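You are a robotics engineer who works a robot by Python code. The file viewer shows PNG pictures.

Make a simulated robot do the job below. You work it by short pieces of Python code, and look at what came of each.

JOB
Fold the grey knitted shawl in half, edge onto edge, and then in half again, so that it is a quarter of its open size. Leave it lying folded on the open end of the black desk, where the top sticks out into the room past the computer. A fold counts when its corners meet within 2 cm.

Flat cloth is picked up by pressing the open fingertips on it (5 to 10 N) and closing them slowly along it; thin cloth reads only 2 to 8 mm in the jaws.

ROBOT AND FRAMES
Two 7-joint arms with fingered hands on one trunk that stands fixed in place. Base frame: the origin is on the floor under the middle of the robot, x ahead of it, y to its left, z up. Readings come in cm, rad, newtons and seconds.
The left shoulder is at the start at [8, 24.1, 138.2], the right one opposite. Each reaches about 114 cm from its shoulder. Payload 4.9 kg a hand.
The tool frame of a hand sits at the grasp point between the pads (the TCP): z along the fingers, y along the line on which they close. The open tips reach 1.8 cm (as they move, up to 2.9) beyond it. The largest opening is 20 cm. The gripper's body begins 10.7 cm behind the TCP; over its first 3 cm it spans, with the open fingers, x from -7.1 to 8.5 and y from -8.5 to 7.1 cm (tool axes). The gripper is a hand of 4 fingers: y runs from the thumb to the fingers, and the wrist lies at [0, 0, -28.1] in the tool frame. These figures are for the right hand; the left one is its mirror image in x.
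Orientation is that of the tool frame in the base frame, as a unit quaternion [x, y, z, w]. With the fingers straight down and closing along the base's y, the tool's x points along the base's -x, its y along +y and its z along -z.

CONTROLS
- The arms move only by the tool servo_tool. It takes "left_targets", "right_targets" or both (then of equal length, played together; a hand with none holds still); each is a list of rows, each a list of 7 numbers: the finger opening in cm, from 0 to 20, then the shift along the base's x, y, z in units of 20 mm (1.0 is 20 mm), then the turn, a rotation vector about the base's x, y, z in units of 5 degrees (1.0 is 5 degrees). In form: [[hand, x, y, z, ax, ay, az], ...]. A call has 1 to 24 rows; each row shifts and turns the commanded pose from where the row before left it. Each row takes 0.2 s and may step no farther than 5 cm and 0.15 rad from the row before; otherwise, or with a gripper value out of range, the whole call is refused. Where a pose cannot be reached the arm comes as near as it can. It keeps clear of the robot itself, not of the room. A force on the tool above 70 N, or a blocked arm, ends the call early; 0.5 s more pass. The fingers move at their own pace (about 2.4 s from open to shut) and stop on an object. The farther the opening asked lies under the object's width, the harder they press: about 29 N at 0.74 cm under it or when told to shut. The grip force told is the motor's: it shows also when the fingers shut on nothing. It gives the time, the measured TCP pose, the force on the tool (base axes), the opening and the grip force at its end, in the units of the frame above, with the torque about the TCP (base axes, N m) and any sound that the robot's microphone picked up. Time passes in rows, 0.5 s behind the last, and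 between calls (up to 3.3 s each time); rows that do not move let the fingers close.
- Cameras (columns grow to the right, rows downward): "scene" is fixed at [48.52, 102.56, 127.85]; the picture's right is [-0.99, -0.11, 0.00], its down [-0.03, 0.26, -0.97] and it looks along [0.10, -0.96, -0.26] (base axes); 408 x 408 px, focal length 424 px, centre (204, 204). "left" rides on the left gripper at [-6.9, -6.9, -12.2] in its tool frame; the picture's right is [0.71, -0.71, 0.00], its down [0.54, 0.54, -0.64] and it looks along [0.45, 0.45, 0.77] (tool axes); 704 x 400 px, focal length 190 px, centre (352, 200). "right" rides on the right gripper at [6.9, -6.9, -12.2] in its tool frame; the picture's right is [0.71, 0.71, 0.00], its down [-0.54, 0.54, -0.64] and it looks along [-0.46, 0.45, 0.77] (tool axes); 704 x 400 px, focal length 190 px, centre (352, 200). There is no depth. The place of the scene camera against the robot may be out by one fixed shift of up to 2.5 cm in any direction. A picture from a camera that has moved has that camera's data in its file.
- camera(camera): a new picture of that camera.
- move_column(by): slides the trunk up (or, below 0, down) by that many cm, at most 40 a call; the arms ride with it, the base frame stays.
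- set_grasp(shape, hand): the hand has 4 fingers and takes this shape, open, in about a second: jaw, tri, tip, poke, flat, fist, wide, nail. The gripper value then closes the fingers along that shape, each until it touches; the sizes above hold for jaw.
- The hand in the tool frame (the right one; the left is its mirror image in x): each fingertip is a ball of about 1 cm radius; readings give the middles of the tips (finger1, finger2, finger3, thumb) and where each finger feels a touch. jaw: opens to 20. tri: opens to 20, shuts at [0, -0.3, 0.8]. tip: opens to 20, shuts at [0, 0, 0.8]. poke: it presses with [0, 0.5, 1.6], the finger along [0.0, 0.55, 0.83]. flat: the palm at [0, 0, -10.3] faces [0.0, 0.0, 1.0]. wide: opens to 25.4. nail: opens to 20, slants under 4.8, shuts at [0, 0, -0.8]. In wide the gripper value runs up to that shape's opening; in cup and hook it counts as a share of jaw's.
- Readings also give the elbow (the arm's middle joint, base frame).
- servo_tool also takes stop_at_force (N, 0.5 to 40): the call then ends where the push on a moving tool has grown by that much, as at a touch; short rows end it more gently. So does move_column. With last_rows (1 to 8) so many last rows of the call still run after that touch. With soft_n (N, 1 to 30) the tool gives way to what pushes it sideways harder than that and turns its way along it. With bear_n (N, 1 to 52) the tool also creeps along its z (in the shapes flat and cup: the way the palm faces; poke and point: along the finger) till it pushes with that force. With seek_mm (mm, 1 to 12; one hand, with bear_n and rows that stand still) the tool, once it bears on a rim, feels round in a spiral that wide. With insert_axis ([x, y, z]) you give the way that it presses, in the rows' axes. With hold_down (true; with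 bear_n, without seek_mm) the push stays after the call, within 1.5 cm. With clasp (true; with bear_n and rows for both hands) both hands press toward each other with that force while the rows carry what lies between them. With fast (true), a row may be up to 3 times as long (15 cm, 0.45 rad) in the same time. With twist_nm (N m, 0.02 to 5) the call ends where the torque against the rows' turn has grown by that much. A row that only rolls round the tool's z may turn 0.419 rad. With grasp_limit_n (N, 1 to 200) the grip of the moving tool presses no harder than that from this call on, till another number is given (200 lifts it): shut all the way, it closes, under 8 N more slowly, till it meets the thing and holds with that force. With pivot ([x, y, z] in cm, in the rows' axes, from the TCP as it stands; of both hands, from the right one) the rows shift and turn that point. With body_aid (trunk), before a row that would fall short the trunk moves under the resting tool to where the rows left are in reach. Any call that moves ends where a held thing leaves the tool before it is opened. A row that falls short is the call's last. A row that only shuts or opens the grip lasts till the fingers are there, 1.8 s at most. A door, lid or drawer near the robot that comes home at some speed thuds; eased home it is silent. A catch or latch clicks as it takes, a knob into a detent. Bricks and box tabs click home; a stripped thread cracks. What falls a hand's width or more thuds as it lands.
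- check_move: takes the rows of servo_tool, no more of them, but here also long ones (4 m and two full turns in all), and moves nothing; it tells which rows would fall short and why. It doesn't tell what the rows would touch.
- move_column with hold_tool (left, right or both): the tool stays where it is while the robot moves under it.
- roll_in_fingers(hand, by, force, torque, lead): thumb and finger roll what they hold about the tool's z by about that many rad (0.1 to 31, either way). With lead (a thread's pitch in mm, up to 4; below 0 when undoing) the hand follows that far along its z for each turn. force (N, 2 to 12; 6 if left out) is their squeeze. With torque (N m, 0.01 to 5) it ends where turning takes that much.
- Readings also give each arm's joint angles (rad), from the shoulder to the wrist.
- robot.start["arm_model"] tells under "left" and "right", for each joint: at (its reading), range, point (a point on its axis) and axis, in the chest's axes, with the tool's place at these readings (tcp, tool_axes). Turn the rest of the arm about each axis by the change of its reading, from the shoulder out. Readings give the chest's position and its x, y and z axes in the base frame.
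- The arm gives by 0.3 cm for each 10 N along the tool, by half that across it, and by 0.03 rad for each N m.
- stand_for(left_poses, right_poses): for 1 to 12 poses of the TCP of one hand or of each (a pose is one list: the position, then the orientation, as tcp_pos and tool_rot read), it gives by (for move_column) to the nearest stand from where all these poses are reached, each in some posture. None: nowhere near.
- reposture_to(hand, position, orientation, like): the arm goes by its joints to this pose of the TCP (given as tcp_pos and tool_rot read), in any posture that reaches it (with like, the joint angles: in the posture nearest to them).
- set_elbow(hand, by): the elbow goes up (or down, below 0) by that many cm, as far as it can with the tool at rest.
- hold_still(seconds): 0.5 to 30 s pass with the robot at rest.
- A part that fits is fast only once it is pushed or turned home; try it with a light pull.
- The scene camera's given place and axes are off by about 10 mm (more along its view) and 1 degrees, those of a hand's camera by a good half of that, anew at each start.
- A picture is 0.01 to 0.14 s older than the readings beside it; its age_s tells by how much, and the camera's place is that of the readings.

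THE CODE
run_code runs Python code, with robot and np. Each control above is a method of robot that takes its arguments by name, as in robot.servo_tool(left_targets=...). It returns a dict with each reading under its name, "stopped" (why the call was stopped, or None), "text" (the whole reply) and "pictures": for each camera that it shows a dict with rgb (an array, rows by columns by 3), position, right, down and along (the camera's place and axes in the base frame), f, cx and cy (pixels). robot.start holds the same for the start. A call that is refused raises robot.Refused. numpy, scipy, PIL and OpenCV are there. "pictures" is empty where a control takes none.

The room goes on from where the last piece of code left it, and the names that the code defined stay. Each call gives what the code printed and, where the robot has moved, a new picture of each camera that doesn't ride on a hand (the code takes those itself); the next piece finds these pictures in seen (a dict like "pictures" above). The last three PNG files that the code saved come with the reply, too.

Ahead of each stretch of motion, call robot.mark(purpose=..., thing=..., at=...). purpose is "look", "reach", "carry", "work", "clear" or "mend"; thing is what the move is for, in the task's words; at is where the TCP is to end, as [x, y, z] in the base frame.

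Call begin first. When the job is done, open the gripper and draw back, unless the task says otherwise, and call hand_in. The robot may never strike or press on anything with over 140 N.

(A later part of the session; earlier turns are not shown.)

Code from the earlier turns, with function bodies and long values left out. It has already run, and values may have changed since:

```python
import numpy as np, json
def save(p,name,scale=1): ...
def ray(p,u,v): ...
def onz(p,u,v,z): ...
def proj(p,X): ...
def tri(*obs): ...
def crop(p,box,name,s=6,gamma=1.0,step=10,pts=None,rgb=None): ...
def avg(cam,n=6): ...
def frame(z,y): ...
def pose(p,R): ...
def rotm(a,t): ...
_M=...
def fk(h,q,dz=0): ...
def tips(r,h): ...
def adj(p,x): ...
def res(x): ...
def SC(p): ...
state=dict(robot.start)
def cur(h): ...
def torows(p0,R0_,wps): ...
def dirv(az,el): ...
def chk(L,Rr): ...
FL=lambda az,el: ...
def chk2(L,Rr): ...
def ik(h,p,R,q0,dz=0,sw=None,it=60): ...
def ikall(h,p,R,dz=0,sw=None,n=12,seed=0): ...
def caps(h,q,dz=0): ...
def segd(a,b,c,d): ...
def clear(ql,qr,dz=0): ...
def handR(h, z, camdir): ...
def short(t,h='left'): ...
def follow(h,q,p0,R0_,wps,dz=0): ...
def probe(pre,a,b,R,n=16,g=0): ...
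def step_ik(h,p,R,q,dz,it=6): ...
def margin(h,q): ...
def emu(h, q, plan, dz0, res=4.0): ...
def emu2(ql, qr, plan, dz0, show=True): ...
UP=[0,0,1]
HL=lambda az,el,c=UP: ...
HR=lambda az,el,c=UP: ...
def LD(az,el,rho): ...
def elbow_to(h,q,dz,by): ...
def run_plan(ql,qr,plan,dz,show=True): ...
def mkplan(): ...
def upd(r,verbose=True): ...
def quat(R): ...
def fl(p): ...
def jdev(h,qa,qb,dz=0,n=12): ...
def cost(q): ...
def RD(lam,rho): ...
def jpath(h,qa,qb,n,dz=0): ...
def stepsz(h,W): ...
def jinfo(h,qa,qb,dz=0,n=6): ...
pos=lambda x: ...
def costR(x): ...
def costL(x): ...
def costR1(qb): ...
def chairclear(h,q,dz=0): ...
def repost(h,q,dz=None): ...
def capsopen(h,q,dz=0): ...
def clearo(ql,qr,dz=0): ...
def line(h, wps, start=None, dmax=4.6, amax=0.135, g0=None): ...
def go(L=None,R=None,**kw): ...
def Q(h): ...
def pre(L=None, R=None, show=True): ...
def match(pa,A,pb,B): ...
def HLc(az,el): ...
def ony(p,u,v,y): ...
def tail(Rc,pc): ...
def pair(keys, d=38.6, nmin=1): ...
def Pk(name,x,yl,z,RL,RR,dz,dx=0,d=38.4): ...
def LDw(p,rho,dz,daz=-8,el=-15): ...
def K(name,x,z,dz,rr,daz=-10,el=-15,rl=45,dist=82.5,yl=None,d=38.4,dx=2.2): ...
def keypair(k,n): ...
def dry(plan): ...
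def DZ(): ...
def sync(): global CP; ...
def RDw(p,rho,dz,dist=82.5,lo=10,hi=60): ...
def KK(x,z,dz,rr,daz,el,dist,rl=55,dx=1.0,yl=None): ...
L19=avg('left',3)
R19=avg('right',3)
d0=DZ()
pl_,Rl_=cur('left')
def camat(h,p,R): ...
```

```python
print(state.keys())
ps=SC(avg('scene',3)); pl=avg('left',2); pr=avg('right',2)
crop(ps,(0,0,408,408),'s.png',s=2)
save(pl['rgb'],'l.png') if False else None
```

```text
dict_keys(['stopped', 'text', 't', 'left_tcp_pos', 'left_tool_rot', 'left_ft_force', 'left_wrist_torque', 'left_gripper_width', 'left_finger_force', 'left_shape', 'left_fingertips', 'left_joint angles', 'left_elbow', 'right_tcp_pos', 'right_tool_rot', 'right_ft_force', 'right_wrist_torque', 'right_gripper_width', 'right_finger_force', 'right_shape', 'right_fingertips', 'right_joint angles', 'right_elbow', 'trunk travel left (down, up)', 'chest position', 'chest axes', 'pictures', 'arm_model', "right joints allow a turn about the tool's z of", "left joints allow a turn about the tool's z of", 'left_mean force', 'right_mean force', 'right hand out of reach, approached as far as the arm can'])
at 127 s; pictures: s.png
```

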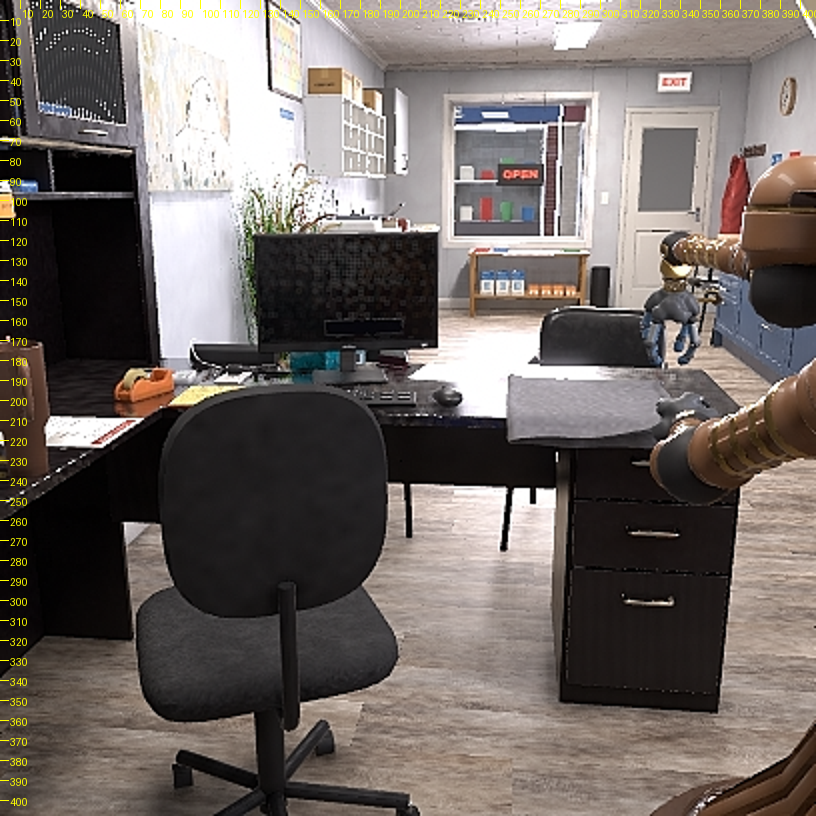

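```python
crop(pl,(0,0,704,400),'l.png',s=2,gamma=0.7,step=50)
crop(pr,(0,0,704,400),'r.png',s=2,gamma=0.7,step=50)
crop(ps,(240,170,380,260),'s.png',s=8,gamma=0.7)
sync();print(cur('left'),cur('right'),DZ())
```

```text
(array([ 11.68, -79.58,  77.61]), array([[ 0.64570678,  0.75660231, -0.10303257],
       [ 0.0647779 , -0.18872302, -0.97989155],
       [-0.76083282,  0.62604838, -0.17087085]])) (array([   8.49, -117.28,   85.75]), array([[-0.71644253,  0.6968361 , -0.03360874],
       [ 0.67102632,  0.67512487, -0.30648016],
       [-0.19087634, -0.24212777, -0.95128354]])) -25.13000000000001
at 127 s; pictures: l.png, r.png, s.png
```

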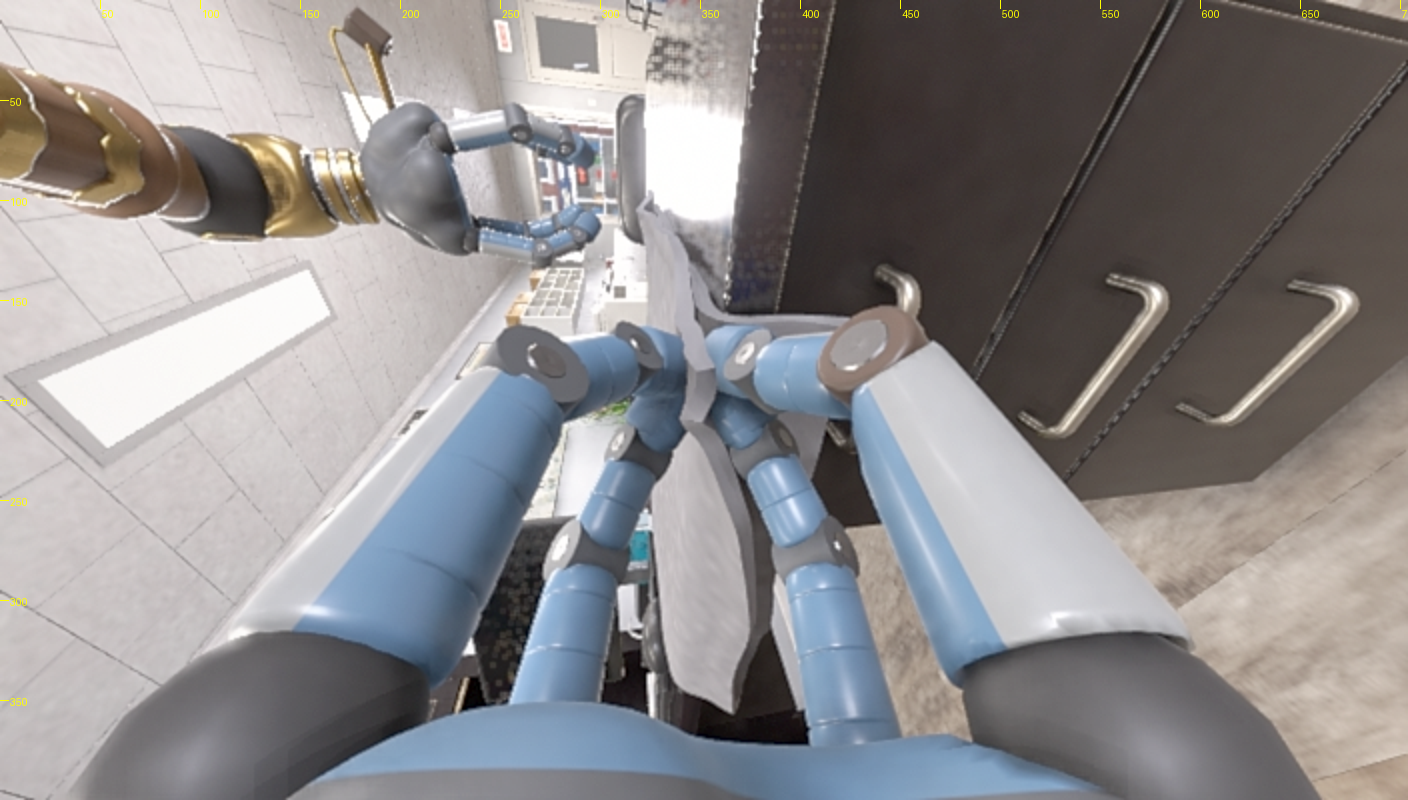

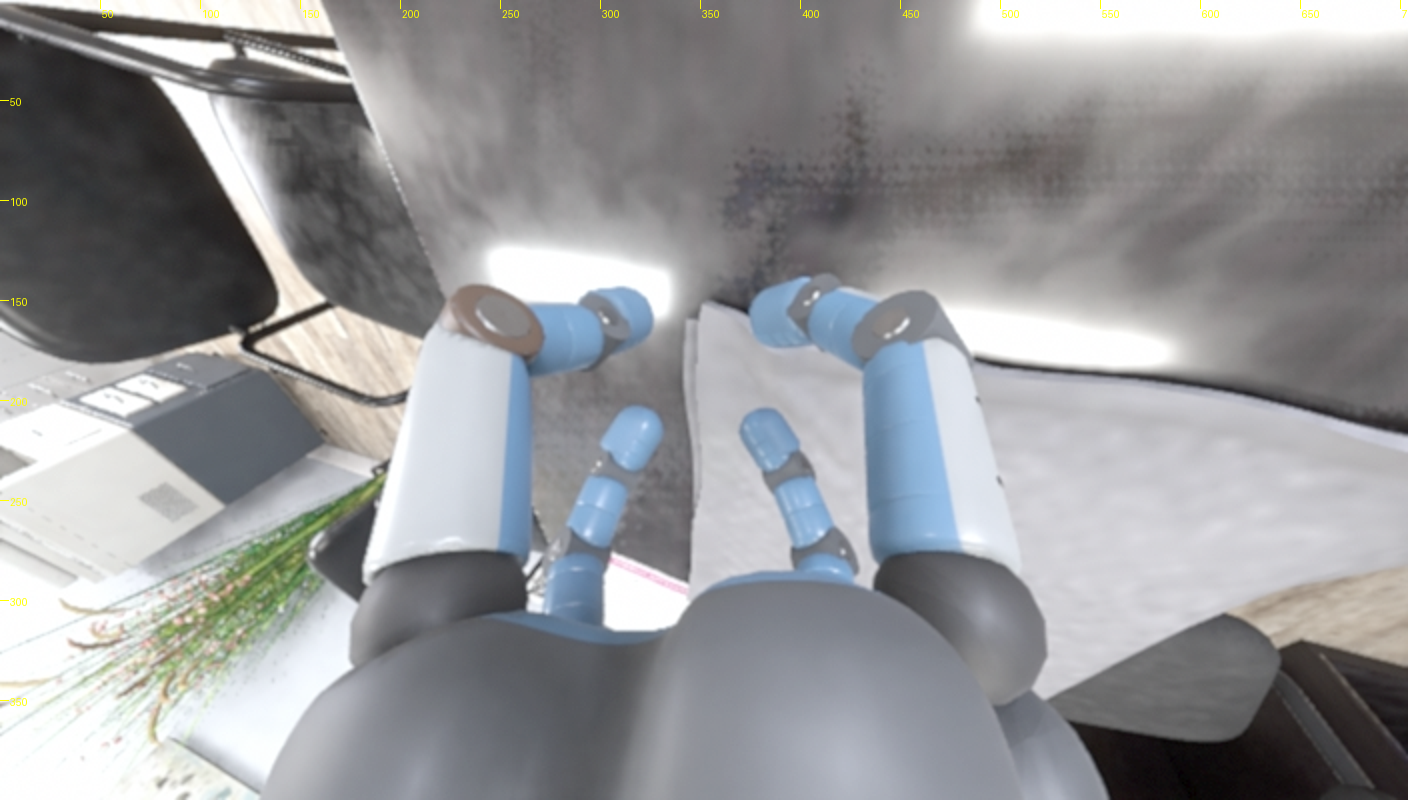

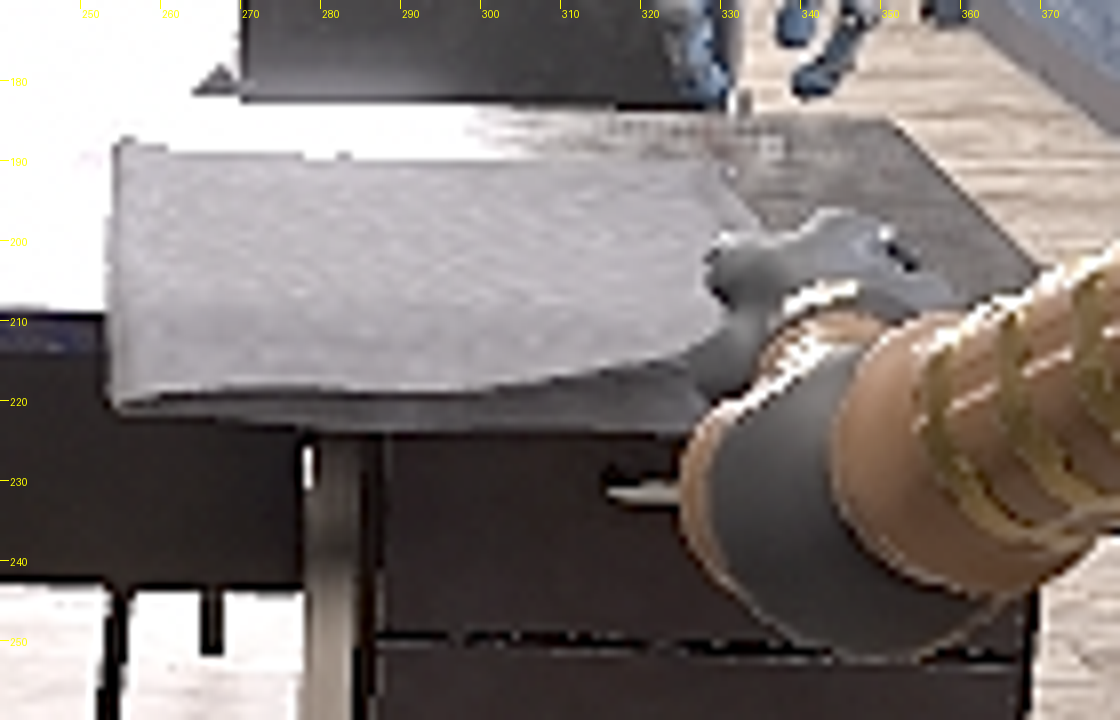

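```python
np.set_printoptions(precision=2,suppress=True,linewidth=200)
print(_M['right']['rg'].T);print(_M['left']['rg'].T)
print(fk('right',Q('right'),DZ())[2]);print(fk('left',Q('left'),DZ())[2])
print(state['chest position'],state['trunk travel left (down, up)'])
```

```text
[[-1.87 -1.15 -2.57  0.03 -2.86 -2.01 -3.  ]
 [ 1.87  2.16  2.57  2.57  2.86  2.01  3.  ]]
[[-1.87 -1.15 -2.57  0.03 -2.86 -2.01 -3.  ]
 [ 1.87  2.16  2.57  2.57  2.86  2.01  3.  ]]
[[   8.05  -24.54  123.29]
 [   8.05  -24.54  112.25]
 [   4.06  -37.34  112.01]
 [  -1.31  -68.47  111.71]
 [  -0.48  -82.29  111.79]
 [   9.49 -108.53  112.49]
 [   9.27 -110.72  105.84]]
[[  8.05  23.65 123.28]
 [  8.05  23.65 112.25]
 [ 13.17  13.8  104.71]
 [ 22.32 -11.8   88.64]
 [ 21.86 -25.06  84.69]
 [ 14.47 -52.03  82.17]
 [ 13.74 -58.9   81.02]]
[0.1, -0.72, 112.95] [-14.3, 69.7]
at 127 s; pictures: none, as the robot has not moved
```

```python
sync();d0=DZ();ql=Q('left');qr=Q('right');pl0,Rl0=cur('left')
DN=np.array([0,0,-1.])
def HRx(az,el,roll):
    # roll 0: camera up; 90: camera on the tool's right (-x); -90: on its left; 180: down
    z=dirv(az,el);r=np.cross(z,UP);r/=np.linalg.norm(r);u=np.cross(r,z);a=np.radians(roll)
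    return handR('right',z,u*np.cos(a)+r*np.sin(a))
def HLx(az,el,roll):
    z=dirv(az,el);r=np.cross(z,UP);r/=np.linalg.norm(r);u=np.cross(r,z);a=np.radians(roll)
    return handR('left',z,u*np.cos(a)+r*np.sin(a))
for roll in (0,90,180,-90):
  print('roll',roll)
  for el in (0,25):
    for sw in (-1.2,-0.8,-0.4,0,0.4):
        S=ikall('right',[13,-80,73.5],HRx(-105,el,roll),-39.4,sw=sw,n=6)
        for q in S:
            print(el,sw,q,fk('right',q,-39.4)[2][3].round(0),margin('right',q))
  break
```

```text
roll 0
0 -0.4 [ 1.63 -0.24 -0.4   2.39  2.22  0.78 -0.15] [ 10. -18.  54.] (0.18, 4)
0 0 [ 1.16 -0.21 -0.    2.39  2.2   0.87 -0.06] [  6. -20.  53.] (0.18, 4)
0 0.4 [ 0.7  -0.23  0.4   2.39  2.18  0.96  0.03] [  2. -21.  54.] (0.18, 4)
25 -0.4 [ 1.72 -0.3  -0.4   2.13  1.03  0.46  1.04] [ 11. -16.  54.] (0.14, 1)
25 -0.4 [ 1.72 -0.3  -0.4   2.13 -2.11 -0.45 -2.09] [ 11. -15.  54.] (0.14, 1)
25 0 [ 1.21 -0.27  0.    2.13  1.22  0.59  0.91] [  5. -17.  54.] (0.44, 4)
25 0 [ 1.21 -0.27  0.    2.13 -1.92 -0.59 -2.23] [  5. -17.  54.] (0.44, 4)
25 0.4 [ 0.7  -0.3   0.4   2.13  1.35  0.74  0.84] [ -0. -20.  54.] (0.44, 4)
25 0.4 [ 0.7  -0.3   0.4   2.13 -1.79 -0.74 -2.3 ] [ -0. -20.  54.] (0.44, 4)
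at 127 s; pictures: none, as the robot has not moved
```

```python
def manif(h,p,R,dz,sws=np.arange(-2.4,2.5,0.4),n=8):
    out=[]
    for sw in sws:
        for q in ikall(h,p,R,dz,sw=sw,n=n): out.append(q)
    return out
for dz in (-39.4,-30):
  for az,el in ((-105,0),(-105,20),(-105,-25)):
    print(dz,az,el)
    for q in manif('right',[13,-80,73.5],HRx(az,el,0),dz):
        print('  ',q,fk('right',q,dz)[2][3].round(0),margin('right',q))
```

```text
-39.4 -105 0
   [ 1.63 -0.24 -0.4   2.39  2.22  0.78 -0.15] [ 10. -18.  54.] (0.18, 4)
   [ 1.16 -0.21 -0.    2.39  2.2   0.87 -0.06] [  6. -20.  53.] (0.18, 4)
   [ 0.7  -0.23  0.4   2.39  2.18  0.96  0.03] [  2. -21.  54.] (0.18, 4)
   [ 0.2  -0.33  0.8   2.39  2.17  1.11  0.14] [ -4. -25.  55.] (0.18, 4)
   [ 0.28  1.66  2.4   2.39  0.97 -1.1   0.1 ] [ 50. -40.  99.] (0.17, 3)
   [-1.09  0.31  2.4   2.39 -0.86 -0.67  2.86] [ 15. -16.  54.] (0.14, 7)
-39.4 -105 20
   [ 1.7  -0.3  -0.4   2.19  1.34  0.44  0.73] [ 11. -15.  54.] (0.16, 1)
   [ 1.7  -0.3  -0.4   2.19 -1.81 -0.44 -2.4 ] [ 11. -15.  54.] (0.16, 1)
   [ 1.2  -0.27  0.    2.19  1.45  0.6   0.68] [  5. -17.  54.] (0.38, 4)
   [ 1.2  -0.27  0.    2.19 -1.69 -0.6  -2.46] [  5. -17.  54.] (0.38, 4)
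   [ 0.69 -0.3   0.4   2.19  1.54  0.75  0.66] [ -0. -20.  54.] (0.38, 4)
   [ 0.69 -0.3   0.4   2.19 -1.6  -0.75 -2.48] [ -0. -20.  54.] (0.38, 4)
   [ 0.09 -0.46  0.8   2.19 -1.48 -1.04 -2.47] [ -9. -26.  57.] (0.38, 4)
   [ 0.09 -0.46  0.8   2.19  1.66  1.04  0.67] [ -9. -26.  57.] (0.38, 4)
   [-0.94  0.42  2.4   2.19  1.01  0.24  0.98] [ 19. -14.  56.] (0.17, 3)
-39.4 -105 -25
   [ 1.6   0.05 -0.4   2.5  -0.55 -1.52  2.7 ] [  9. -31.  54.] (0.07, 4)
   [ 1.61  0.05 -0.4   2.5   2.59  1.52 -0.43] [  9. -31.  54.] (0.07, 4)
   [ 1.21  0.05 -0.    2.5   2.59  1.51 -0.45] [ 10. -31.  54.] (0.07, 4)
   [ 0.82  0.05  0.4   2.5   2.58  1.49 -0.47] [ 11. -30.  54.] (0.07, 4)
   [ 0.43  0.07  0.8   2.5   2.58  1.48 -0.5 ] [ 12. -30.  54.] (0.07, 4)
   [ 0.06  0.13  1.2   2.5   2.57  1.44 -0.56] [ 15. -29.  54.] (0.07, 4)
   [-0.15  0.55  1.6   2.5   2.56  1.19 -0.95] [ 32. -25.  60.] (0.07, 4)
   [-0.56 -0.42  1.6   2.5   2.71  1.72 -0.06] [ -5. -38.  57.] (0.07, 4)
   [ 0.11  1.63  2.    2.5  -0.01 -0.77  0.8 ] [ 52. -33.  99.] (0.07, 4)
   [ 0.49  2.13  2.4   2.5   0.44 -0.92 -0.07] [ 42. -46. 119.] (0.03, 2)
   [-1.2  -0.07  2.4   2.5  -0.55 -1.53  2.73] [  9. -31.  54.] (0.07, 4)
-30 -105 0
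   [ 1.69 -0.34 -0.4   2.22  1.99  0.58  0.14] [ 11. -14.  64.] (0.18, 1)
   [ 1.16 -0.3  -0.    2.22  1.97  0.74  0.26] [  4. -16.  63.] (0.35, 4)
   [ 1.16 -0.3   0.    2.22 -1.17 -0.74 -2.88] [  4. -16.  63.] (0.12, 7)
   [ 0.64 -0.34  0.4   2.22  1.98  0.9   0.36] [ -2. -19.  64.] (0.35, 4)
   [ 0.64 -0.34  0.4   2.22 -1.16 -0.9  -2.78] [ -2. -19.  64.] (0.22, 7)
   [-0.   -0.53  0.8   2.22  2.04  1.22  0.53] [-12. -28.  67.] (0.35, 4)
   [-0.   -0.53  0.8   2.22 -1.1  -1.22 -2.61] [-12. -28.  67.] (0.35, 4)
   [ 0.12  1.33  2.4   2.22  1.16 -0.88  0.2 ] [ 50. -32.  94.] (0.17, 3)
   [ 0.12  1.33  2.4   2.22 -1.98  0.88 -2.94] [ 50. -32.  94.] (0.06, 7)
-30 -105 20
   [ 1.75 -0.34 -0.4   1.98  0.88  0.5   1.25] [ 12. -14.  64.] (0.11, 1)
   [ 1.75 -0.34 -0.4   1.98 -2.27 -0.5  -1.88] [ 12. -14.  64.] (0.11, 1)
   [ 1.2  -0.3  -0.    1.98  1.14  0.66  1.06] [  5. -16.  63.] (0.58, 4)
   [ 1.2  -0.3  -0.    1.98 -2.   -0.66 -2.07] [  5. -16.  63.] (0.58, 4)
   [ 0.64 -0.34  0.4   1.98  1.32  0.84  0.97] [ -2. -19.  64.] (0.58, 4)
   [ 0.64 -0.34  0.4   1.98 -1.82 -0.84 -2.17] [ -2. -19.  64.] (0.58, 4)
   [-0.61 -0.93  0.8   1.98  1.9   1.77  1.01] [-18. -47.  78.] (0.22, 2)
   [-0.13 -0.59  0.8   1.98 -1.53 -1.28 -2.22] [-14. -30.  69.] (0.57, 2)
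   [-0.13 -0.59  0.8   1.98  1.61  1.28  0.92] [-14. -30.  68.] (0.57, 2)
   [-0.79  0.5   2.4   1.98  0.09  0.35  1.91] [ 23. -13.  67.] (0.17, 3)
-30 -105 -25
   [ 1.65 -0.14 -0.4   2.39 -0.59 -1.23  2.79] [ 10. -22.  63.] (0.18, 4)
   [ 1.65 -0.14 -0.4   2.38  2.55  1.23 -0.35] [ 10. -22.  63.] (0.18, 4)
   [ 1.21 -0.13  0.    2.38  2.56  1.26 -0.29] [  7. -23.  62.] (0.18, 4)
   [ 0.78 -0.14  0.4   2.38  2.56  1.3  -0.24] [  5. -24.  63.] (0.18, 4)
   [ 0.33 -0.19  0.8   2.38  2.57  1.35 -0.16] [  2. -25.  63.] (0.18, 4)
   [-0.56  0.41  2.    2.38  2.59  1.03 -0.69] [ 24. -19.  66.] (0.18, 4)
   [-0.15  0.99  2.    2.38 -0.24 -0.75  1.64] [ 45. -23.  81.] (0.18, 4)
   [ 0.4   1.78  2.4   2.38 -2.66  0.91 -2.93] [ 48. -44. 114.] (0.08, 7)
   [ 0.4   1.78  2.4   2.38  0.48 -0.91  0.22] [ 48. -44. 114.] (0.17, 3)
   [-1.11  0.18  2.4   2.38 -0.59 -1.18  2.72] [ 13. -21.  63.] (0.17, 3)
at 127 s; pictures: none, as the robot has not moved
```

```python
D=-39.4
plan=[('look',pl0,Rl0,[12,-98,92],RD(15,-10),d0),
 ('Lout',[16,-70,78],LD(-90,-10,88),[12,-98,92],RD(15,-10),d0),
 ('Lmid',[41,-68,86],HLx(-68,-8,90),[12,-98,92],RD(15,-10),d0),
 ('elbow',0,-18),
 ('Rin',[41,-68,86],HLx(-68,-8,90),[13,-85,95],HRx(-100,-35,135),d0),
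 ('Rin2',[41,-68,86],HLx(-68,-8,90),[14,-73,87],HRx(-100,15,180),d0),
 ('col',[41,-68,71.7],HLx(-68,-8,90),[14,-73,72.7],HRx(-100,15,180),D),
 ('scoop',[44.5,-79,73.5],HLx(-68,-5,90),[14.5,-80.5,72.5],HRx(-98,20,180),D),
 ('grasp',[46.3,-79.8,76],HLx(-68,-8,90),[12,-80,75.5],HRx(-108,10,180),D),
 ('col',[46.3,-79.8,116],HLx(-68,-8,90),[12,-80,115.5],HRx(-108,10,180),D+40),
]
qa,qb=run_plan(ql,qr,plan,d0)[:2]
print(chk2(None,line('right',[([12,-98,92],RD(15,-10),6),([13,-85,95],HRx(-100,-35,135),6)],dmax=50,amax=1)))
```

```text
look    L [-1.1  1.  -1.1  0.9 -0.3 -0.2  2. ] e0.0 (0.78, 1) [ 23. -12.  89.] | R [ 1.8  1.5 -1.4  1.8  1.2 -1.8 -1.4] e34.5 (0.03, 1) [  0. -69. 110.] 15.5 ('fo', 'sh')
Lout    L [-0.8  0.9 -1.3  1.3 -0.3 -0.5  1.9] e0.0 (0.9, 1) [30. -3. 84.] | R [ 1.8  1.2 -1.   1.7  0.9 -2.  -1.6] e32.0 (0.03, 1) [  0. -67.  98.] 11.1 ('palm', 'up')
Lmid    L [-0.6  0.9 -1.2  1.3 -0.3 -0.6  1.9] e0.0 (1.09, 7) [36. -1. 87.] | R [ 1.8  1.1 -0.9  1.6  0.7 -2.  -1.8] e19.8 (0.03, 1) [  0. -66.  96.] 10.8 ('cam', 'up')
elbow [-0.6  0.9 -1.2  1.3 -0.3 -0.6  1.9] [36. -1. 87.] [ 1.8  1.1 -0.9  1.6  0.7 -2.  -1.8] [  0. -66.  96.]
Rin     L [-0.6  0.9 -1.2  1.3 -0.3 -0.6  1.9] e0.0 (1.09, 7) [36. -1. 87.] | R [ 1.8  0.5 -0.6  2.4 -0.2 -2.  -1.2] e4.9 (0.03, 1) [  4. -48.  74.] 10.2 ('cam', 'fo')
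Rin2    L [-0.6  0.9 -1.2  1.3 -0.3 -0.6  1.9] e0.0 (1.09, 7) [36. -1. 87.] | R [ 1.8 -0.7 -0.6  2.4 -0.9  0.1 -0.2] e18.4 (0.03, 1) [17.  1. 77.] -5.2 ('cam', 'palm')
col     L [-0.6  0.9 -1.2  1.3 -0.3 -0.6  1.9] e0.0 (1.09, 7) [36. -1. 73.] | R [ 1.8 -0.7 -0.6  2.4 -0.8  0.1 -0.4] e17.7 (0.03, 1) [17.  1. 62.] -5.4 ('cam', 'palm')
scoop   L [-1.   1.1 -1.   0.7 -0.6 -0.3  2.2] e0.0 (0.64, 4) [ 28. -12.  80.] | R [ 1.8 -0.5 -0.6  2.2 -0.3  0.1 -0.7] e21.6 (0.03, 1) [15. -7. 57.] -4.6 ('cam', 'fing')
grasp   L [-1.   1.2 -1.1  0.6 -0.3 -0.3  2. ] e0.1 (0.58, 4) [ 29. -13.  84.] | R [ 1.8 -0.7 -0.7  2.4 -0.5 -0.2 -0.8] e29.0 (0.03, 1) [17. -1. 61.] -4.7 ('wr', 'palm')
col     L [-1.   1.2 -1.1  0.6 -0.3 -0.3  2. ] e0.0 (0.58, 4) [ 29. -13. 124.] | R [ 1.8 -0.6 -0.8  2.4 -0.7 -0.2 -0.6] e28.0 (0.03, 1) [ 17.  -2. 100.] -4.4 ('wr', 'palm')
every row is in reach
at 127 s; pictures: scene
```

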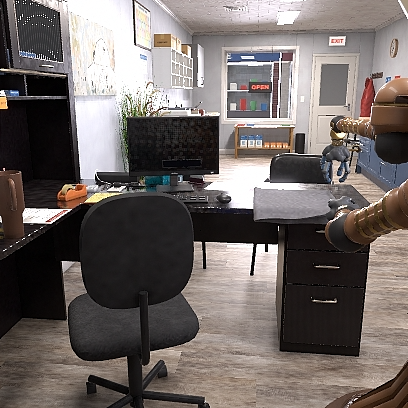

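```python
def step_ik(h,p,R,q,dz,it=10):
    rg=_M[h]['rg'];q=q.copy()
    for k in range(it):
        t,Rt,pts,axs=fk(h,q,dz)
        M=R@Rt.T;w=0.5*np.array([M[2,1]-M[1,2],M[0,2]-M[2,0],M[1,0]-M[0,1]])
        e=np.r_[p-t,30*w]
        if e@e<0.003:break
        J=np.vstack([np.cross(axs,t-pts).T,30*axs.T]);fr=np.ones(7)
        for _ in range(3):
            Jf=J*fr;dq=Jf.T@np.linalg.solve(Jf@Jf.T+1*np.eye(6),e)
            bad=((q>=rg[:,1]-0.031)&(dq>0))|((q<=rg[:,0]+0.031)&(dq<0))
            if not bad.any():break
            fr[bad]=0
        dq*=min(1,0.25/max(1e-9,np.abs(dq).max()))
        q=np.clip(q+dq,rg[:,0]+0.03,rg[:,1]-0.03)
    return q,float(np.linalg.norm(e))
qa,qb=run_plan(ql,qr,plan,d0)[:2]
```

```text
look    L [-1.1  1.  -1.1  0.9 -0.3 -0.2  2. ] e0.0 (0.78, 1) [ 23. -12.  89.] | R [ 1.8  1.  -0.6  1.4  0.4 -2.  -2. ] e7.4 (0.03, 1) [ -0. -64.  93.] 4.0 ('cam', 'up')
Lout    L [-0.8  0.9 -1.3  1.3 -0.3 -0.5  1.9] e0.0 (0.9, 1) [30. -3. 84.] | R [ 1.8  1.  -0.6  1.4  0.4 -2.  -2. ] e7.4 (0.03, 6) [ -0. -64.  93.] 4.3 ('cam', 'up')
Lmid    L [-0.6  0.9 -1.2  1.3 -0.3 -0.6  1.9] e0.0 (1.09, 7) [36. -1. 87.] | R [ 1.8  1.  -0.6  1.4  0.4 -2.  -2. ] e7.4 (0.03, 6) [ -0. -64.  93.] 7.0 ('cam', 'up')
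elbow [-0.6  0.9 -1.2  1.3 -0.3 -0.6  1.9] [36. -1. 87.] [ 1.8  1.  -0.6  1.4  0.4 -2.  -2. ] [ -0. -64.  93.]
Rin     L [-0.6  0.9 -1.2  1.3 -0.3 -0.6  1.9] e0.0 (1.09, 7) [36. -1. 87.] | R [ 1.7  0.5 -0.4  2.4 -0.2 -1.9 -1.3] e1.3 (0.03, 6) [  7. -48.  74.] 8.9 ('cam', 'fo')
Rin2    L [-0.6  0.9 -1.2  1.3 -0.3 -0.6  1.9] e0.0 (1.09, 7) [36. -1. 87.] | R [ 1.8 -0.5 -0.4  2.4 -1.8 -0.2  0.7] e1.3 (0.03, 1) [15. -6. 72.] 1.2 ('cam', 'palm')
col     L [-0.6  0.9 -1.2  1.3 -0.3 -0.6  1.9] e0.0 (1.09, 7) [36. -1. 73.] | R [ 1.8 -0.5 -0.4  2.4 -1.8 -0.2  0.7] e0.0 (0.05, 1) [15. -6. 58.] 1.2 ('cam', 'palm')
scoop   L [-1.   1.1 -1.   0.7 -0.6 -0.3  2.2] e0.0 (0.64, 4) [ 28. -12.  80.] | R [ 1.7 -0.3 -0.4  2.2 -1.9 -0.3  0.9] e0.0 (0.07, 1) [ 11. -14.  54.] 2.5 ('cam', 'palm')
grasp   L [-1.   1.2 -1.1  0.6 -0.3 -0.3  2. ] e0.1 (0.58, 4) [ 29. -13.  84.] | R [ 1.8 -0.3 -0.6  2.3 -1.2 -0.6  0.1] e0.0 (0.03, 1) [ 13. -16.  54.] 5.8 ('cam', 'palm')
col     L [-1.   1.2 -1.1  0.6 -0.3 -0.3  2. ] e0.0 (0.58, 4) [ 29. -13. 124.] | R [ 1.8 -0.3 -0.6  2.3 -1.2 -0.6  0.1] e0.0 (0.03, 1) [ 13. -16.  94.] 6.9 ('cam', 'palm')
at 127 s; pictures: none, as the robot has not moved
```

```python
plan=[('elbow',0,-7),('look',pl0,Rl0,[11,-102,87],RD(20,-10),d0)]
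qa,qb=run_plan(ql,qr,plan,d0)[:2]
c=camat('right',[11,-102,87],RD(20,-10))
for P_ in ([9.8,-77.8,77.8],[9.6,-81,70.5],[10,-90,76.5]): print(proj(c,np.array(P_)))
```

```text
elbow [-1.1  1.  -1.1  0.9 -0.3 -0.2  2. ] [ 22. -12.  89.] [ 1.9  1.6 -1.5  0.7  1.4 -1.3 -2. ] [ -1. -68. 112.]
look    L [-1.1  1.  -1.1  0.9 -0.3 -0.2  2. ] e0.0 (0.78, 1) [ 23. -12.  89.] | R [ 1.8  0.9 -0.6  1.5  0.3 -2.  -2. ] e1.4 (0.03, 1) [  0. -62.  89.] 0.9 ('cam', 'up')
[655.46 196.6 ]
[561.99 162.58]
[489.21 168.71]
at 127 s; pictures: none, as the robot has not moved
```

```python
import itertools
res=[]
for x,y,z,lam,rho in itertools.product((12,16,20),(-108,-104,-100),(86,90),(10,18,26),(-10,-20,-30)):
    R=RD(lam,rho);c=camat('right',[x,y,z],R);u=proj(c,np.array([9.8,-77.8,77.8]))
    if not(u[0]<670 and 20<u[1]<165): continue
    B=emu('right',qr,[([x,y,z],R,d0,6)],d0)[-1]
    e=max(b[1] for b in B);cl=clear(ql,B[-1][0],d0)[0]
    if e<0.5: res.append((cl,x,y,z,lam,rho,u.round(0),B[-1][0].round(2),fk('right',B[-1][0],d0)[2][3].round(0)))
res.sort(key=lambda r:-r[0])
for r in res[:40]:print(r)
```

```text
(np.float64(15.7), 16, -108, 90, 10, -20, array([645., 138.]), array([ 1.77,  1.46, -1.22,  0.93,  0.87, -1.84, -1.8 ]), array([  3., -69., 109.]))
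(np.float64(15.7), 16, -108, 90, 10, -30, array([624., 157.]), array([ 1.71,  1.5 , -1.36,  0.87,  0.85, -1.86, -1.8 ]), array([  6., -69., 110.]))
(np.float64(15.7), 16, -104, 90, 10, -30, array([585., 155.]), array([ 1.79,  1.45, -1.31,  1.1 ,  0.82, -1.97, -1.71]), array([  2., -69., 108.]))
(np.float64(15.7), 20, -108, 90, 10, -20, array([668.,  97.]), array([ 1.7 ,  1.49, -1.28,  0.87,  0.93, -1.81, -1.76]), array([  6., -69., 110.]))
(np.float64(15.7), 20, -108, 90, 10, -30, array([636., 122.]), array([ 1.63,  1.54, -1.44,  0.78,  0.93, -1.83, -1.77]), array([ 10., -69., 112.]))
(np.float64(15.7), 20, -100, 90, 10, -30, array([557., 118.]), array([ 1.8 ,  1.53, -1.46,  1.23,  1.03, -1.97, -1.53]), array([  2., -69., 111.]))
(np.float64(15.6), 20, -100, 86, 10, -30, array([594., 107.]), array([ 1.8 ,  1.44, -1.43,  1.23,  0.93, -1.97, -1.54]), array([  2., -69., 107.]))
(np.float64(15.4), 20, -104, 90, 10, -30, array([596., 120.]), array([ 1.71,  1.45, -1.3 ,  1.03,  0.81, -1.98, -1.7 ]), array([  6., -69., 108.]))
(np.float64(14.1), 16, -104, 90, 10, -20, array([603., 135.]), array([ 1.83,  1.36, -1.11,  1.15,  0.77, -1.98, -1.75]), array([  0., -68., 105.]))
(np.float64(13.5), 12, -108, 90, 10, -10, array([641., 156.]), array([ 1.84,  1.32, -0.9 ,  1.02,  0.72, -1.89, -1.92]), array([ -0., -68., 104.]))
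(np.float64(13.4), 20, -104, 90, 10, -20, array([622.,  95.]), array([ 1.76,  1.37, -1.12,  1.1 ,  0.77, -1.97, -1.72]), array([  3., -69., 105.]))
(np.float64(12.9), 20, -104, 90, 18, -30, array([648., 132.]), array([ 1.78,  1.37, -1.23,  1.23,  0.64, -1.98, -1.69]), array([  3., -68., 105.]))
(np.float64(12.7), 20, -104, 86, 10, -30, array([642., 109.]), array([ 1.71,  1.39, -1.29,  1.03,  0.75, -1.95, -1.7 ]), array([  6., -69., 105.]))
(np.float64(12.4), 20, -100, 86, 10, -20, array([622.,  85.]), array([ 1.84,  1.33, -1.21,  1.27,  0.84, -1.98, -1.6 ]), array([  0., -68., 103.]))
(np.float64(12.1), 16, -104, 86, 10, -30, array([627., 152.]), array([ 1.78,  1.35, -1.23,  1.1 ,  0.68, -1.98, -1.75]), array([  3., -68., 104.]))
(np.float64(11.9), 20, -104, 90, 10, -10, array([659.,  67.]), array([ 1.8 ,  1.31, -0.97,  1.16,  0.79, -1.95, -1.74]), array([  1., -68., 103.]))
(np.float64(11.4), 16, -104, 90, 10, -10, array([626., 115.]), array([ 1.84,  1.27, -0.9 ,  1.18,  0.72, -1.98, -1.81]), array([ -0., -67., 101.]))
(np.float64(10.3), 16, -104, 86, 10, -20, array([649., 136.]), array([ 1.82,  1.27, -1.05,  1.16,  0.65, -1.97, -1.78]), array([  1., -67., 101.]))
at 127 s; pictures: none, as the robot has not moved
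```

```python
R=line('right',[([14,-105,90],RD(10,-16),7,5)])
pre(None,R)
robot.mark(purpose='reach',thing='near corners of the grey shawl',at=[12,-80,75.5])
r=go(None,R);print(r['stopped'],r['right_tcp_pos'],r['right_joint angles'],r['right_elbow'])
pr=avg('right',3);pl=avg('left',3)
crop(pr,(0,0,704,400),'r.png',s=2,gamma=0.8,step=50)
crop(pr,(500,70,680,200),'r2.png',s=7,gamma=0.8,step=10)
crop(pl,(300,80,480,240),'l2.png',s=6,gamma=0.8,step=10)
```

```text
left 5 [-1.09  0.97 -1.11  0.86 -0.28 -0.18  2.02] e0.00 (0.78, 1) [ 22. -12.  89.]
right 5 [ 1.84  1.31 -0.97  1.14  0.69 -1.98 -1.84] e0.02 (0.03, 1) [ -0. -68. 103.]
clear (np.float64(12.3), 'palm', 'up') | every row is in reach
t 129.1 stopped None dz -25.2
  left [11.68, -79.58, 77.6] q [-1.09  0.97 -1.11  0.86 -0.28 -0.18  2.02] el [22.26, -11.28, 89.31] w 1.78 gf 15.2 F [1.2, -0.1, -0.3]
  right [13.83, -105.0, 90.15] q [ 1.87  1.33 -1.04  1.15  0.75 -1.95 -1.79] el [-1.46, -67.53, 104.41] w 6.99 gf 0.1 F [-0.2, 0.0, -0.2]
   ["right joints allow a turn about the tool's z of: [4.887, -1.222]"]
None [13.83, -105.0, 90.15] [1.866, 1.332, -1.038, 1.154, 0.754, -1.951, -1.794] [-1.46, -67.53, 104.41]
at 129 s; pictures: scene, r.png, r2.png, l2.png
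```

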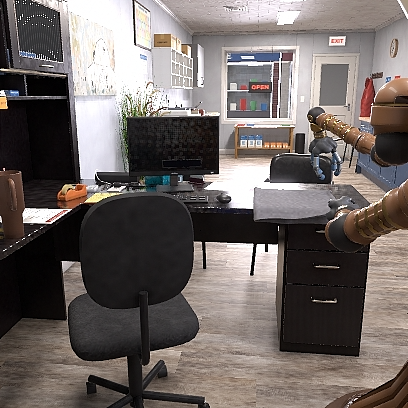

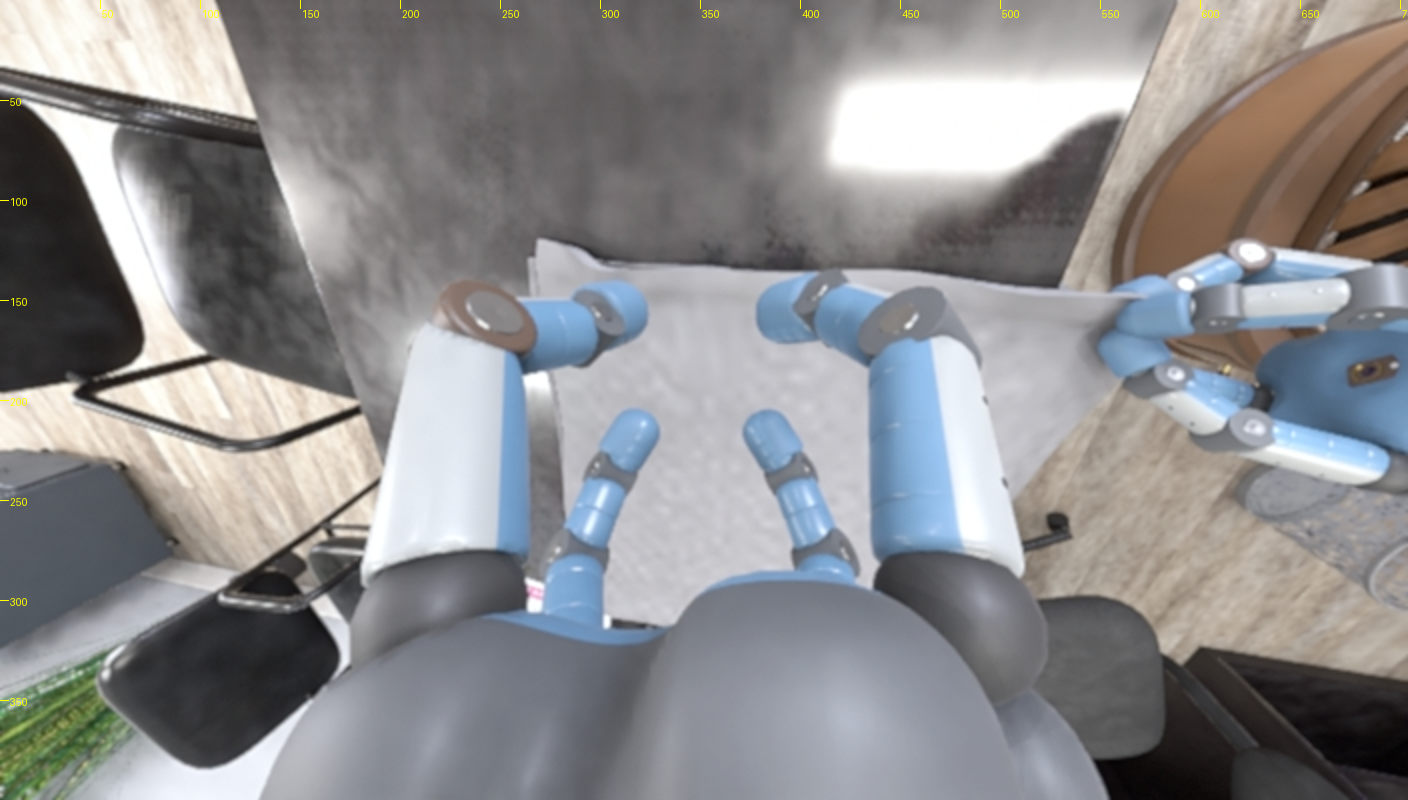

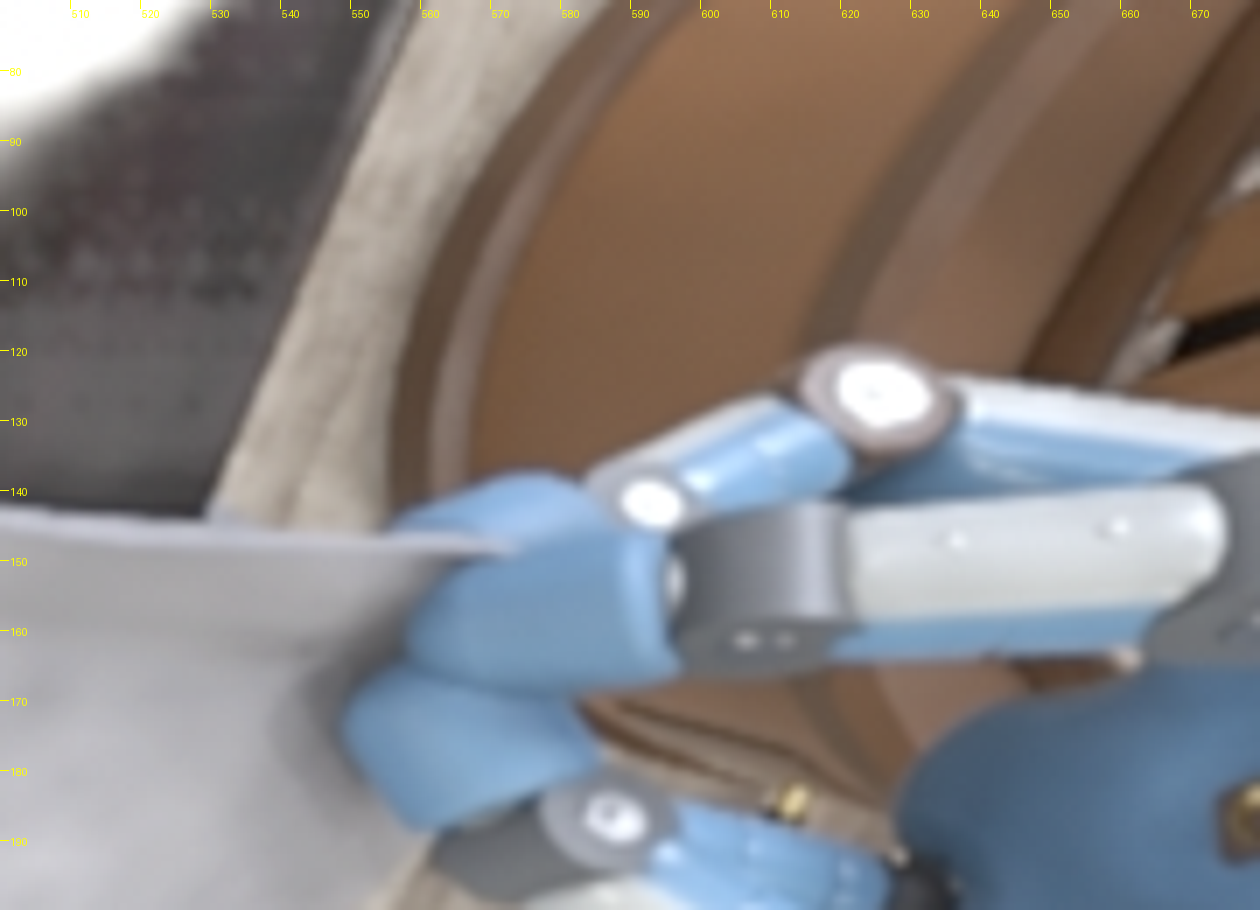

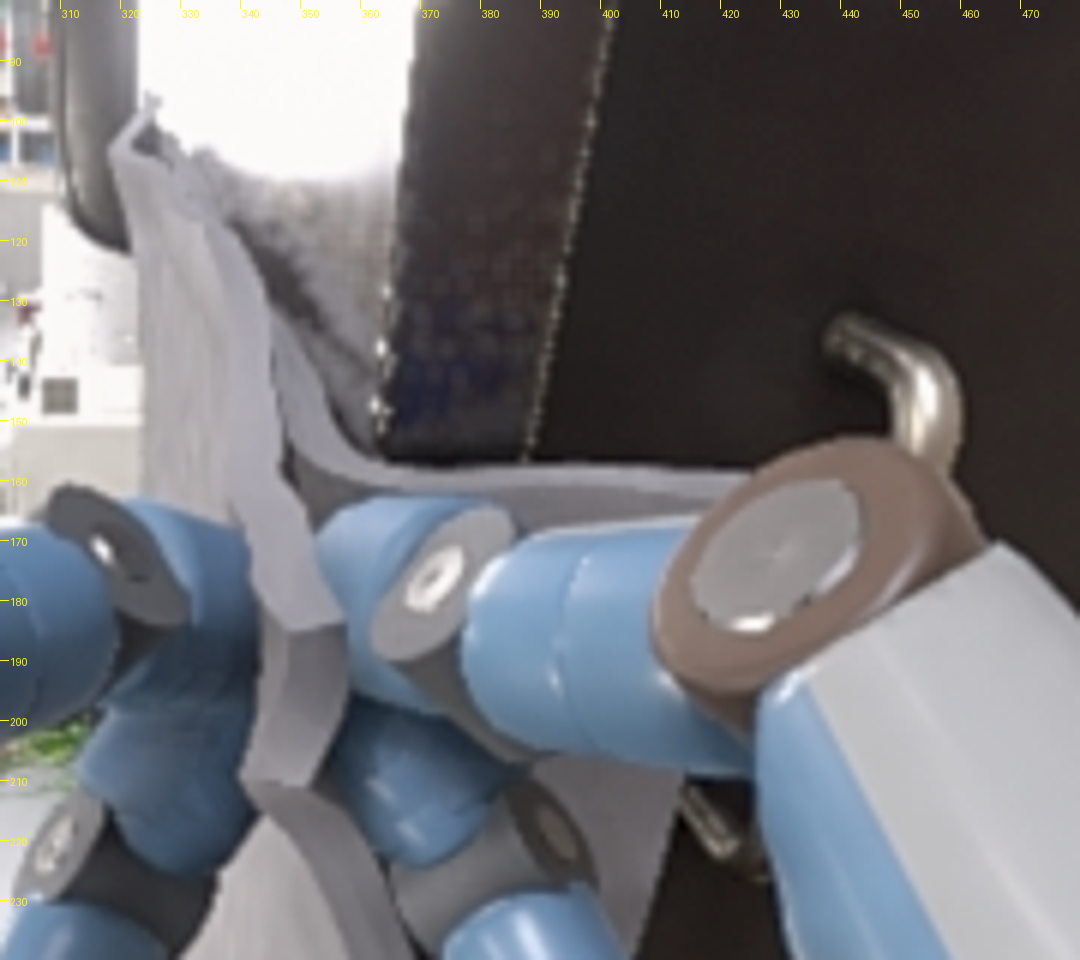

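```python
print('D',tri((pr,574.5,148.5),(pl,352,184.5)))
# top hem from right cam, on z
for u,v in [(268,119.5),(285,125),(300,132),(350,134),(400,135),(450,136),(480,140),(500,142.5),(530,144.5),(555,147),(574,148)]:
    print((u,v),onz(pr,u,v,76.6).round(1),onz(pr,u,v,77.6).round(1))
print('desk edge',onz(pr,530,142,75.6))
# bottom hem from left cam on planes
for u,v in [(353,155),(360,159.5),(380,159.5),(400,159.5),(423,160.5)]:
    print((u,v),[ony(pl,u,v,y).round(1) for y in(-83,-82,-81)])
print(tips(state,'left'))
crop(pr,(250,100,560,170),'r2.png',s=4,gamma=0.8,step=20)
```

```text
D (array([ 10.7, -80.5,  77.3]), [0.52, 0.52])
(268, 119.5) [   8.9 -120.1   76.6] [   8.9 -119.4   77.6]
(285, 125) [   9.5 -117.5   76.6] [   9.5 -116.9   77.6]
(300, 132) [  10.4 -115.2   76.6] [  10.3 -114.8   77.6]
(350, 134) [  10.2 -107.8   76.6] [  10.1 -107.6   77.6]
(400, 135) [   9.9 -100.9   76.6] [   9.9 -101.    77.6]
(450, 136) [  9.7 -94.6  76.6] [  9.6 -94.9  77.6]
(480, 140) [ 10.  -90.9  76.6] [  9.9 -91.4  77.6]
(500, 142.5) [ 10.1 -88.5  76.6] [ 10.  -89.1  77.6]
(530, 144.5) [ 10.1 -85.1  76.6] [ 10.1 -85.8  77.6]
(555, 147) [ 10.3 -82.4  76.6] [ 10.2 -83.1  77.6]
(574, 148) [ 10.2 -80.4  76.6] [ 10.2 -81.2  77.6]
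desk edge [  9.94 -84.62  75.6 ]
(353, 155) [array([  9.6, -83. ,  77.1]), array([  9.2, -82. ,  77.3]), array([  8.8, -81. ,  77.5])]
(360, 159.5) [array([ 10. , -83. ,  76.4]), array([  9.6, -82. ,  76.6]), array([  9.2, -81. ,  76.9])]
(380, 159.5) [array([ 10. , -83. ,  74.4]), array([  9.6, -82. ,  74.8]), array([  9.2, -81. ,  75.2])]
(400, 159.5) [array([ 10. , -83. ,  72.4]), array([  9.6, -82. ,  72.9]), array([  9.2, -81. ,  73.4])]
(423, 160.5) [array([ 10.1, -83. ,  69.9]), array([  9.7, -82. ,  70.6]), array([  9.3, -81. ,  71.2])]
[[ 11.13 -80.29  78.69]
 [ 12.3  -80.18  78.34]
 [ 11.94 -79.84  76.57]
 [ 10.59 -79.83  76.64]]
at 129 s; pictures: r2.png
```

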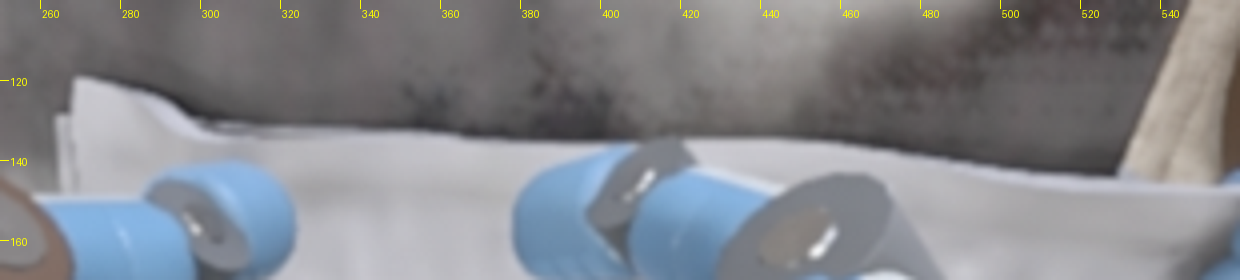

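```python
sync();d0=DZ();pl0,Rl0=cur('left')
L=[(pl0,Rl0,3.8)]*2+line('left',[(pl0+[0.6,6,-0.3],Rl0,3.8,3),([20,-71,79],HLx(-87,-10,87),8,3),([42,-72,87],HLx(-68,-6,90),8,7)])
pr0,Rr0=cur('right')
R=[(pr0,Rr0,7)]*7+line('right',[([14,-98,91],HRx(-100,-42,125),8,6),([14,-88,90],HRx(-100,-15,160),8,6),([14.5,-75,87],HRx(-98,15,180),8,5)])
print(len(L),len(R));print(stepsz(L) if False else '')
a,b=pre(L,R)
B=emu('right',Q('right'),[(w[0],w[1],d0,1) for w in R],d0)
for x in B[6:]:print(x[-1][0],round(x[-1][1],2),fk('right',x[-1][0],d0)[2][3].round(0))
```

```text
15 24

left 24 [-0.74  0.97 -1.11  1.14 -0.36 -0.55  1.99] e0.01 (0.78, 1) [34. -5. 89.]
right 24 [ 1.83 -0.5  -0.45  2.34 -1.62 -0.2   0.55] e1.39 (0.03, 1) [15. -8. 71.]
clear (np.float64(1.8), 'cam', 'palm') | every row is in reach
[ 1.84  1.3  -0.97  1.14  0.68 -1.98 -1.84] 0.15 [ -0. -68. 103.]
[ 1.84  1.18 -0.81  1.29  0.51 -1.98 -1.75] 1.39 [ -0. -66.  98.]
[ 1.84  1.03 -0.68  1.48  0.35 -1.98 -1.68] 1.39 [  0. -64.  92.]
[ 1.84  0.93 -0.61  1.65  0.25 -1.98 -1.59] 0.45 [  0. -62.  88.]
[ 1.83  0.83 -0.57  1.78  0.15 -1.94 -1.49] 0.0 [  1. -59.  85.]
[ 1.84  0.74 -0.56  1.9   0.06 -1.88 -1.38] 0.01 [  2. -57.  82.]
[ 1.83  0.66 -0.56  1.99 -0.04 -1.8  -1.26] 0.0 [  2. -54.  79.]
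[ 1.84  0.57 -0.55  2.08 -0.1  -1.74 -1.2 ] 0.01 [  3. -51.  77.]
[ 1.84  0.48 -0.54  2.16 -0.16 -1.66 -1.13] 0.0 [  4. -48.  74.]
[ 1.84  0.39 -0.54  2.22 -0.22 -1.57 -1.05] 0.0 [  5. -45.  72.]
[ 1.84  0.3  -0.55  2.28 -0.3  -1.46 -0.97] 0.0 [  6. -41.  71.]
[ 1.83  0.21 -0.56  2.32 -0.38 -1.35 -0.87] 0.0 [  7. -37.  69.]
[ 1.82  0.12 -0.56  2.35 -0.47 -1.23 -0.76] 0.0 [  8. -33.  68.]
[ 1.84 -0.03 -0.55  2.39 -0.52 -1.02 -0.71] 0.01 [ 10. -27.  68.]
[ 1.84 -0.18 -0.53  2.4  -0.58 -0.79 -0.63] 0.0 [ 11. -21.  68.]
[ 1.84 -0.31 -0.5   2.4  -0.67 -0.55 -0.5 ] 0.01 [ 13. -15.  69.]
[ 1.84 -0.41 -0.47  2.38 -0.91 -0.34 -0.21] 0.0 [ 14. -11.  70.]
[ 1.83 -0.5  -0.45  2.34 -1.62 -0.2   0.55] 0.02 [15. -8. 71.]
at 129 s; pictures: scene
```

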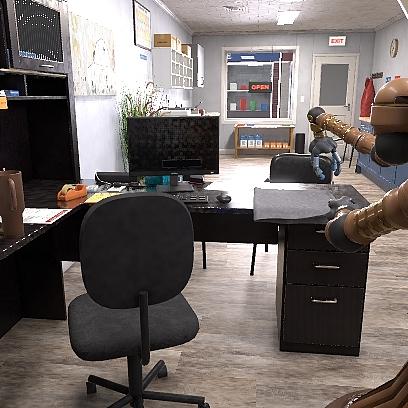

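```python
L1=L[:6];print(stepsz('left',L1),L1[-1][0])
robot.mark(purpose='clear',thing='near top corner of the grey shawl',at=fl(L1[-1][0]))
r=go(L1)
pr=avg('right',3);pl=avg('left',3);ps=SC(avg('scene',3))
crop(pr,(400,60,704,260),'r.png',s=4,gamma=0.8,step=20)
crop(pl,(200,20,560,300),'l.png',s=4,gamma=0.8,step=20)
crop(ps,(240,170,380,260),'s.png',s=8,gamma=0.7)
```

```text
[2.77 0.05] [ 14.85 -72.72  77.87]
t 132.2 stopped None dz -25.6
  left [15.04, -73.09, 77.96] q [-0.85  0.9  -1.26  1.21 -0.25 -0.37  1.98] el [28.56, -5.4, 85.84] w 8.01 gf 0.2 F [0.2, -0.2, -0.3]
  right [13.86, -104.97, 90.16] q [ 1.86  1.34 -1.03  1.15  0.76 -1.96 -1.8 ] el [-1.35, -67.07, 104.14] w 6.99 gf 0.1 F [-0.2, -0.1, 0.4]
   ["left joints allow a turn about the tool's z of: [6.283, -2.967]"]
at 132 s; pictures: scene, r.png, l.png, s.png
```

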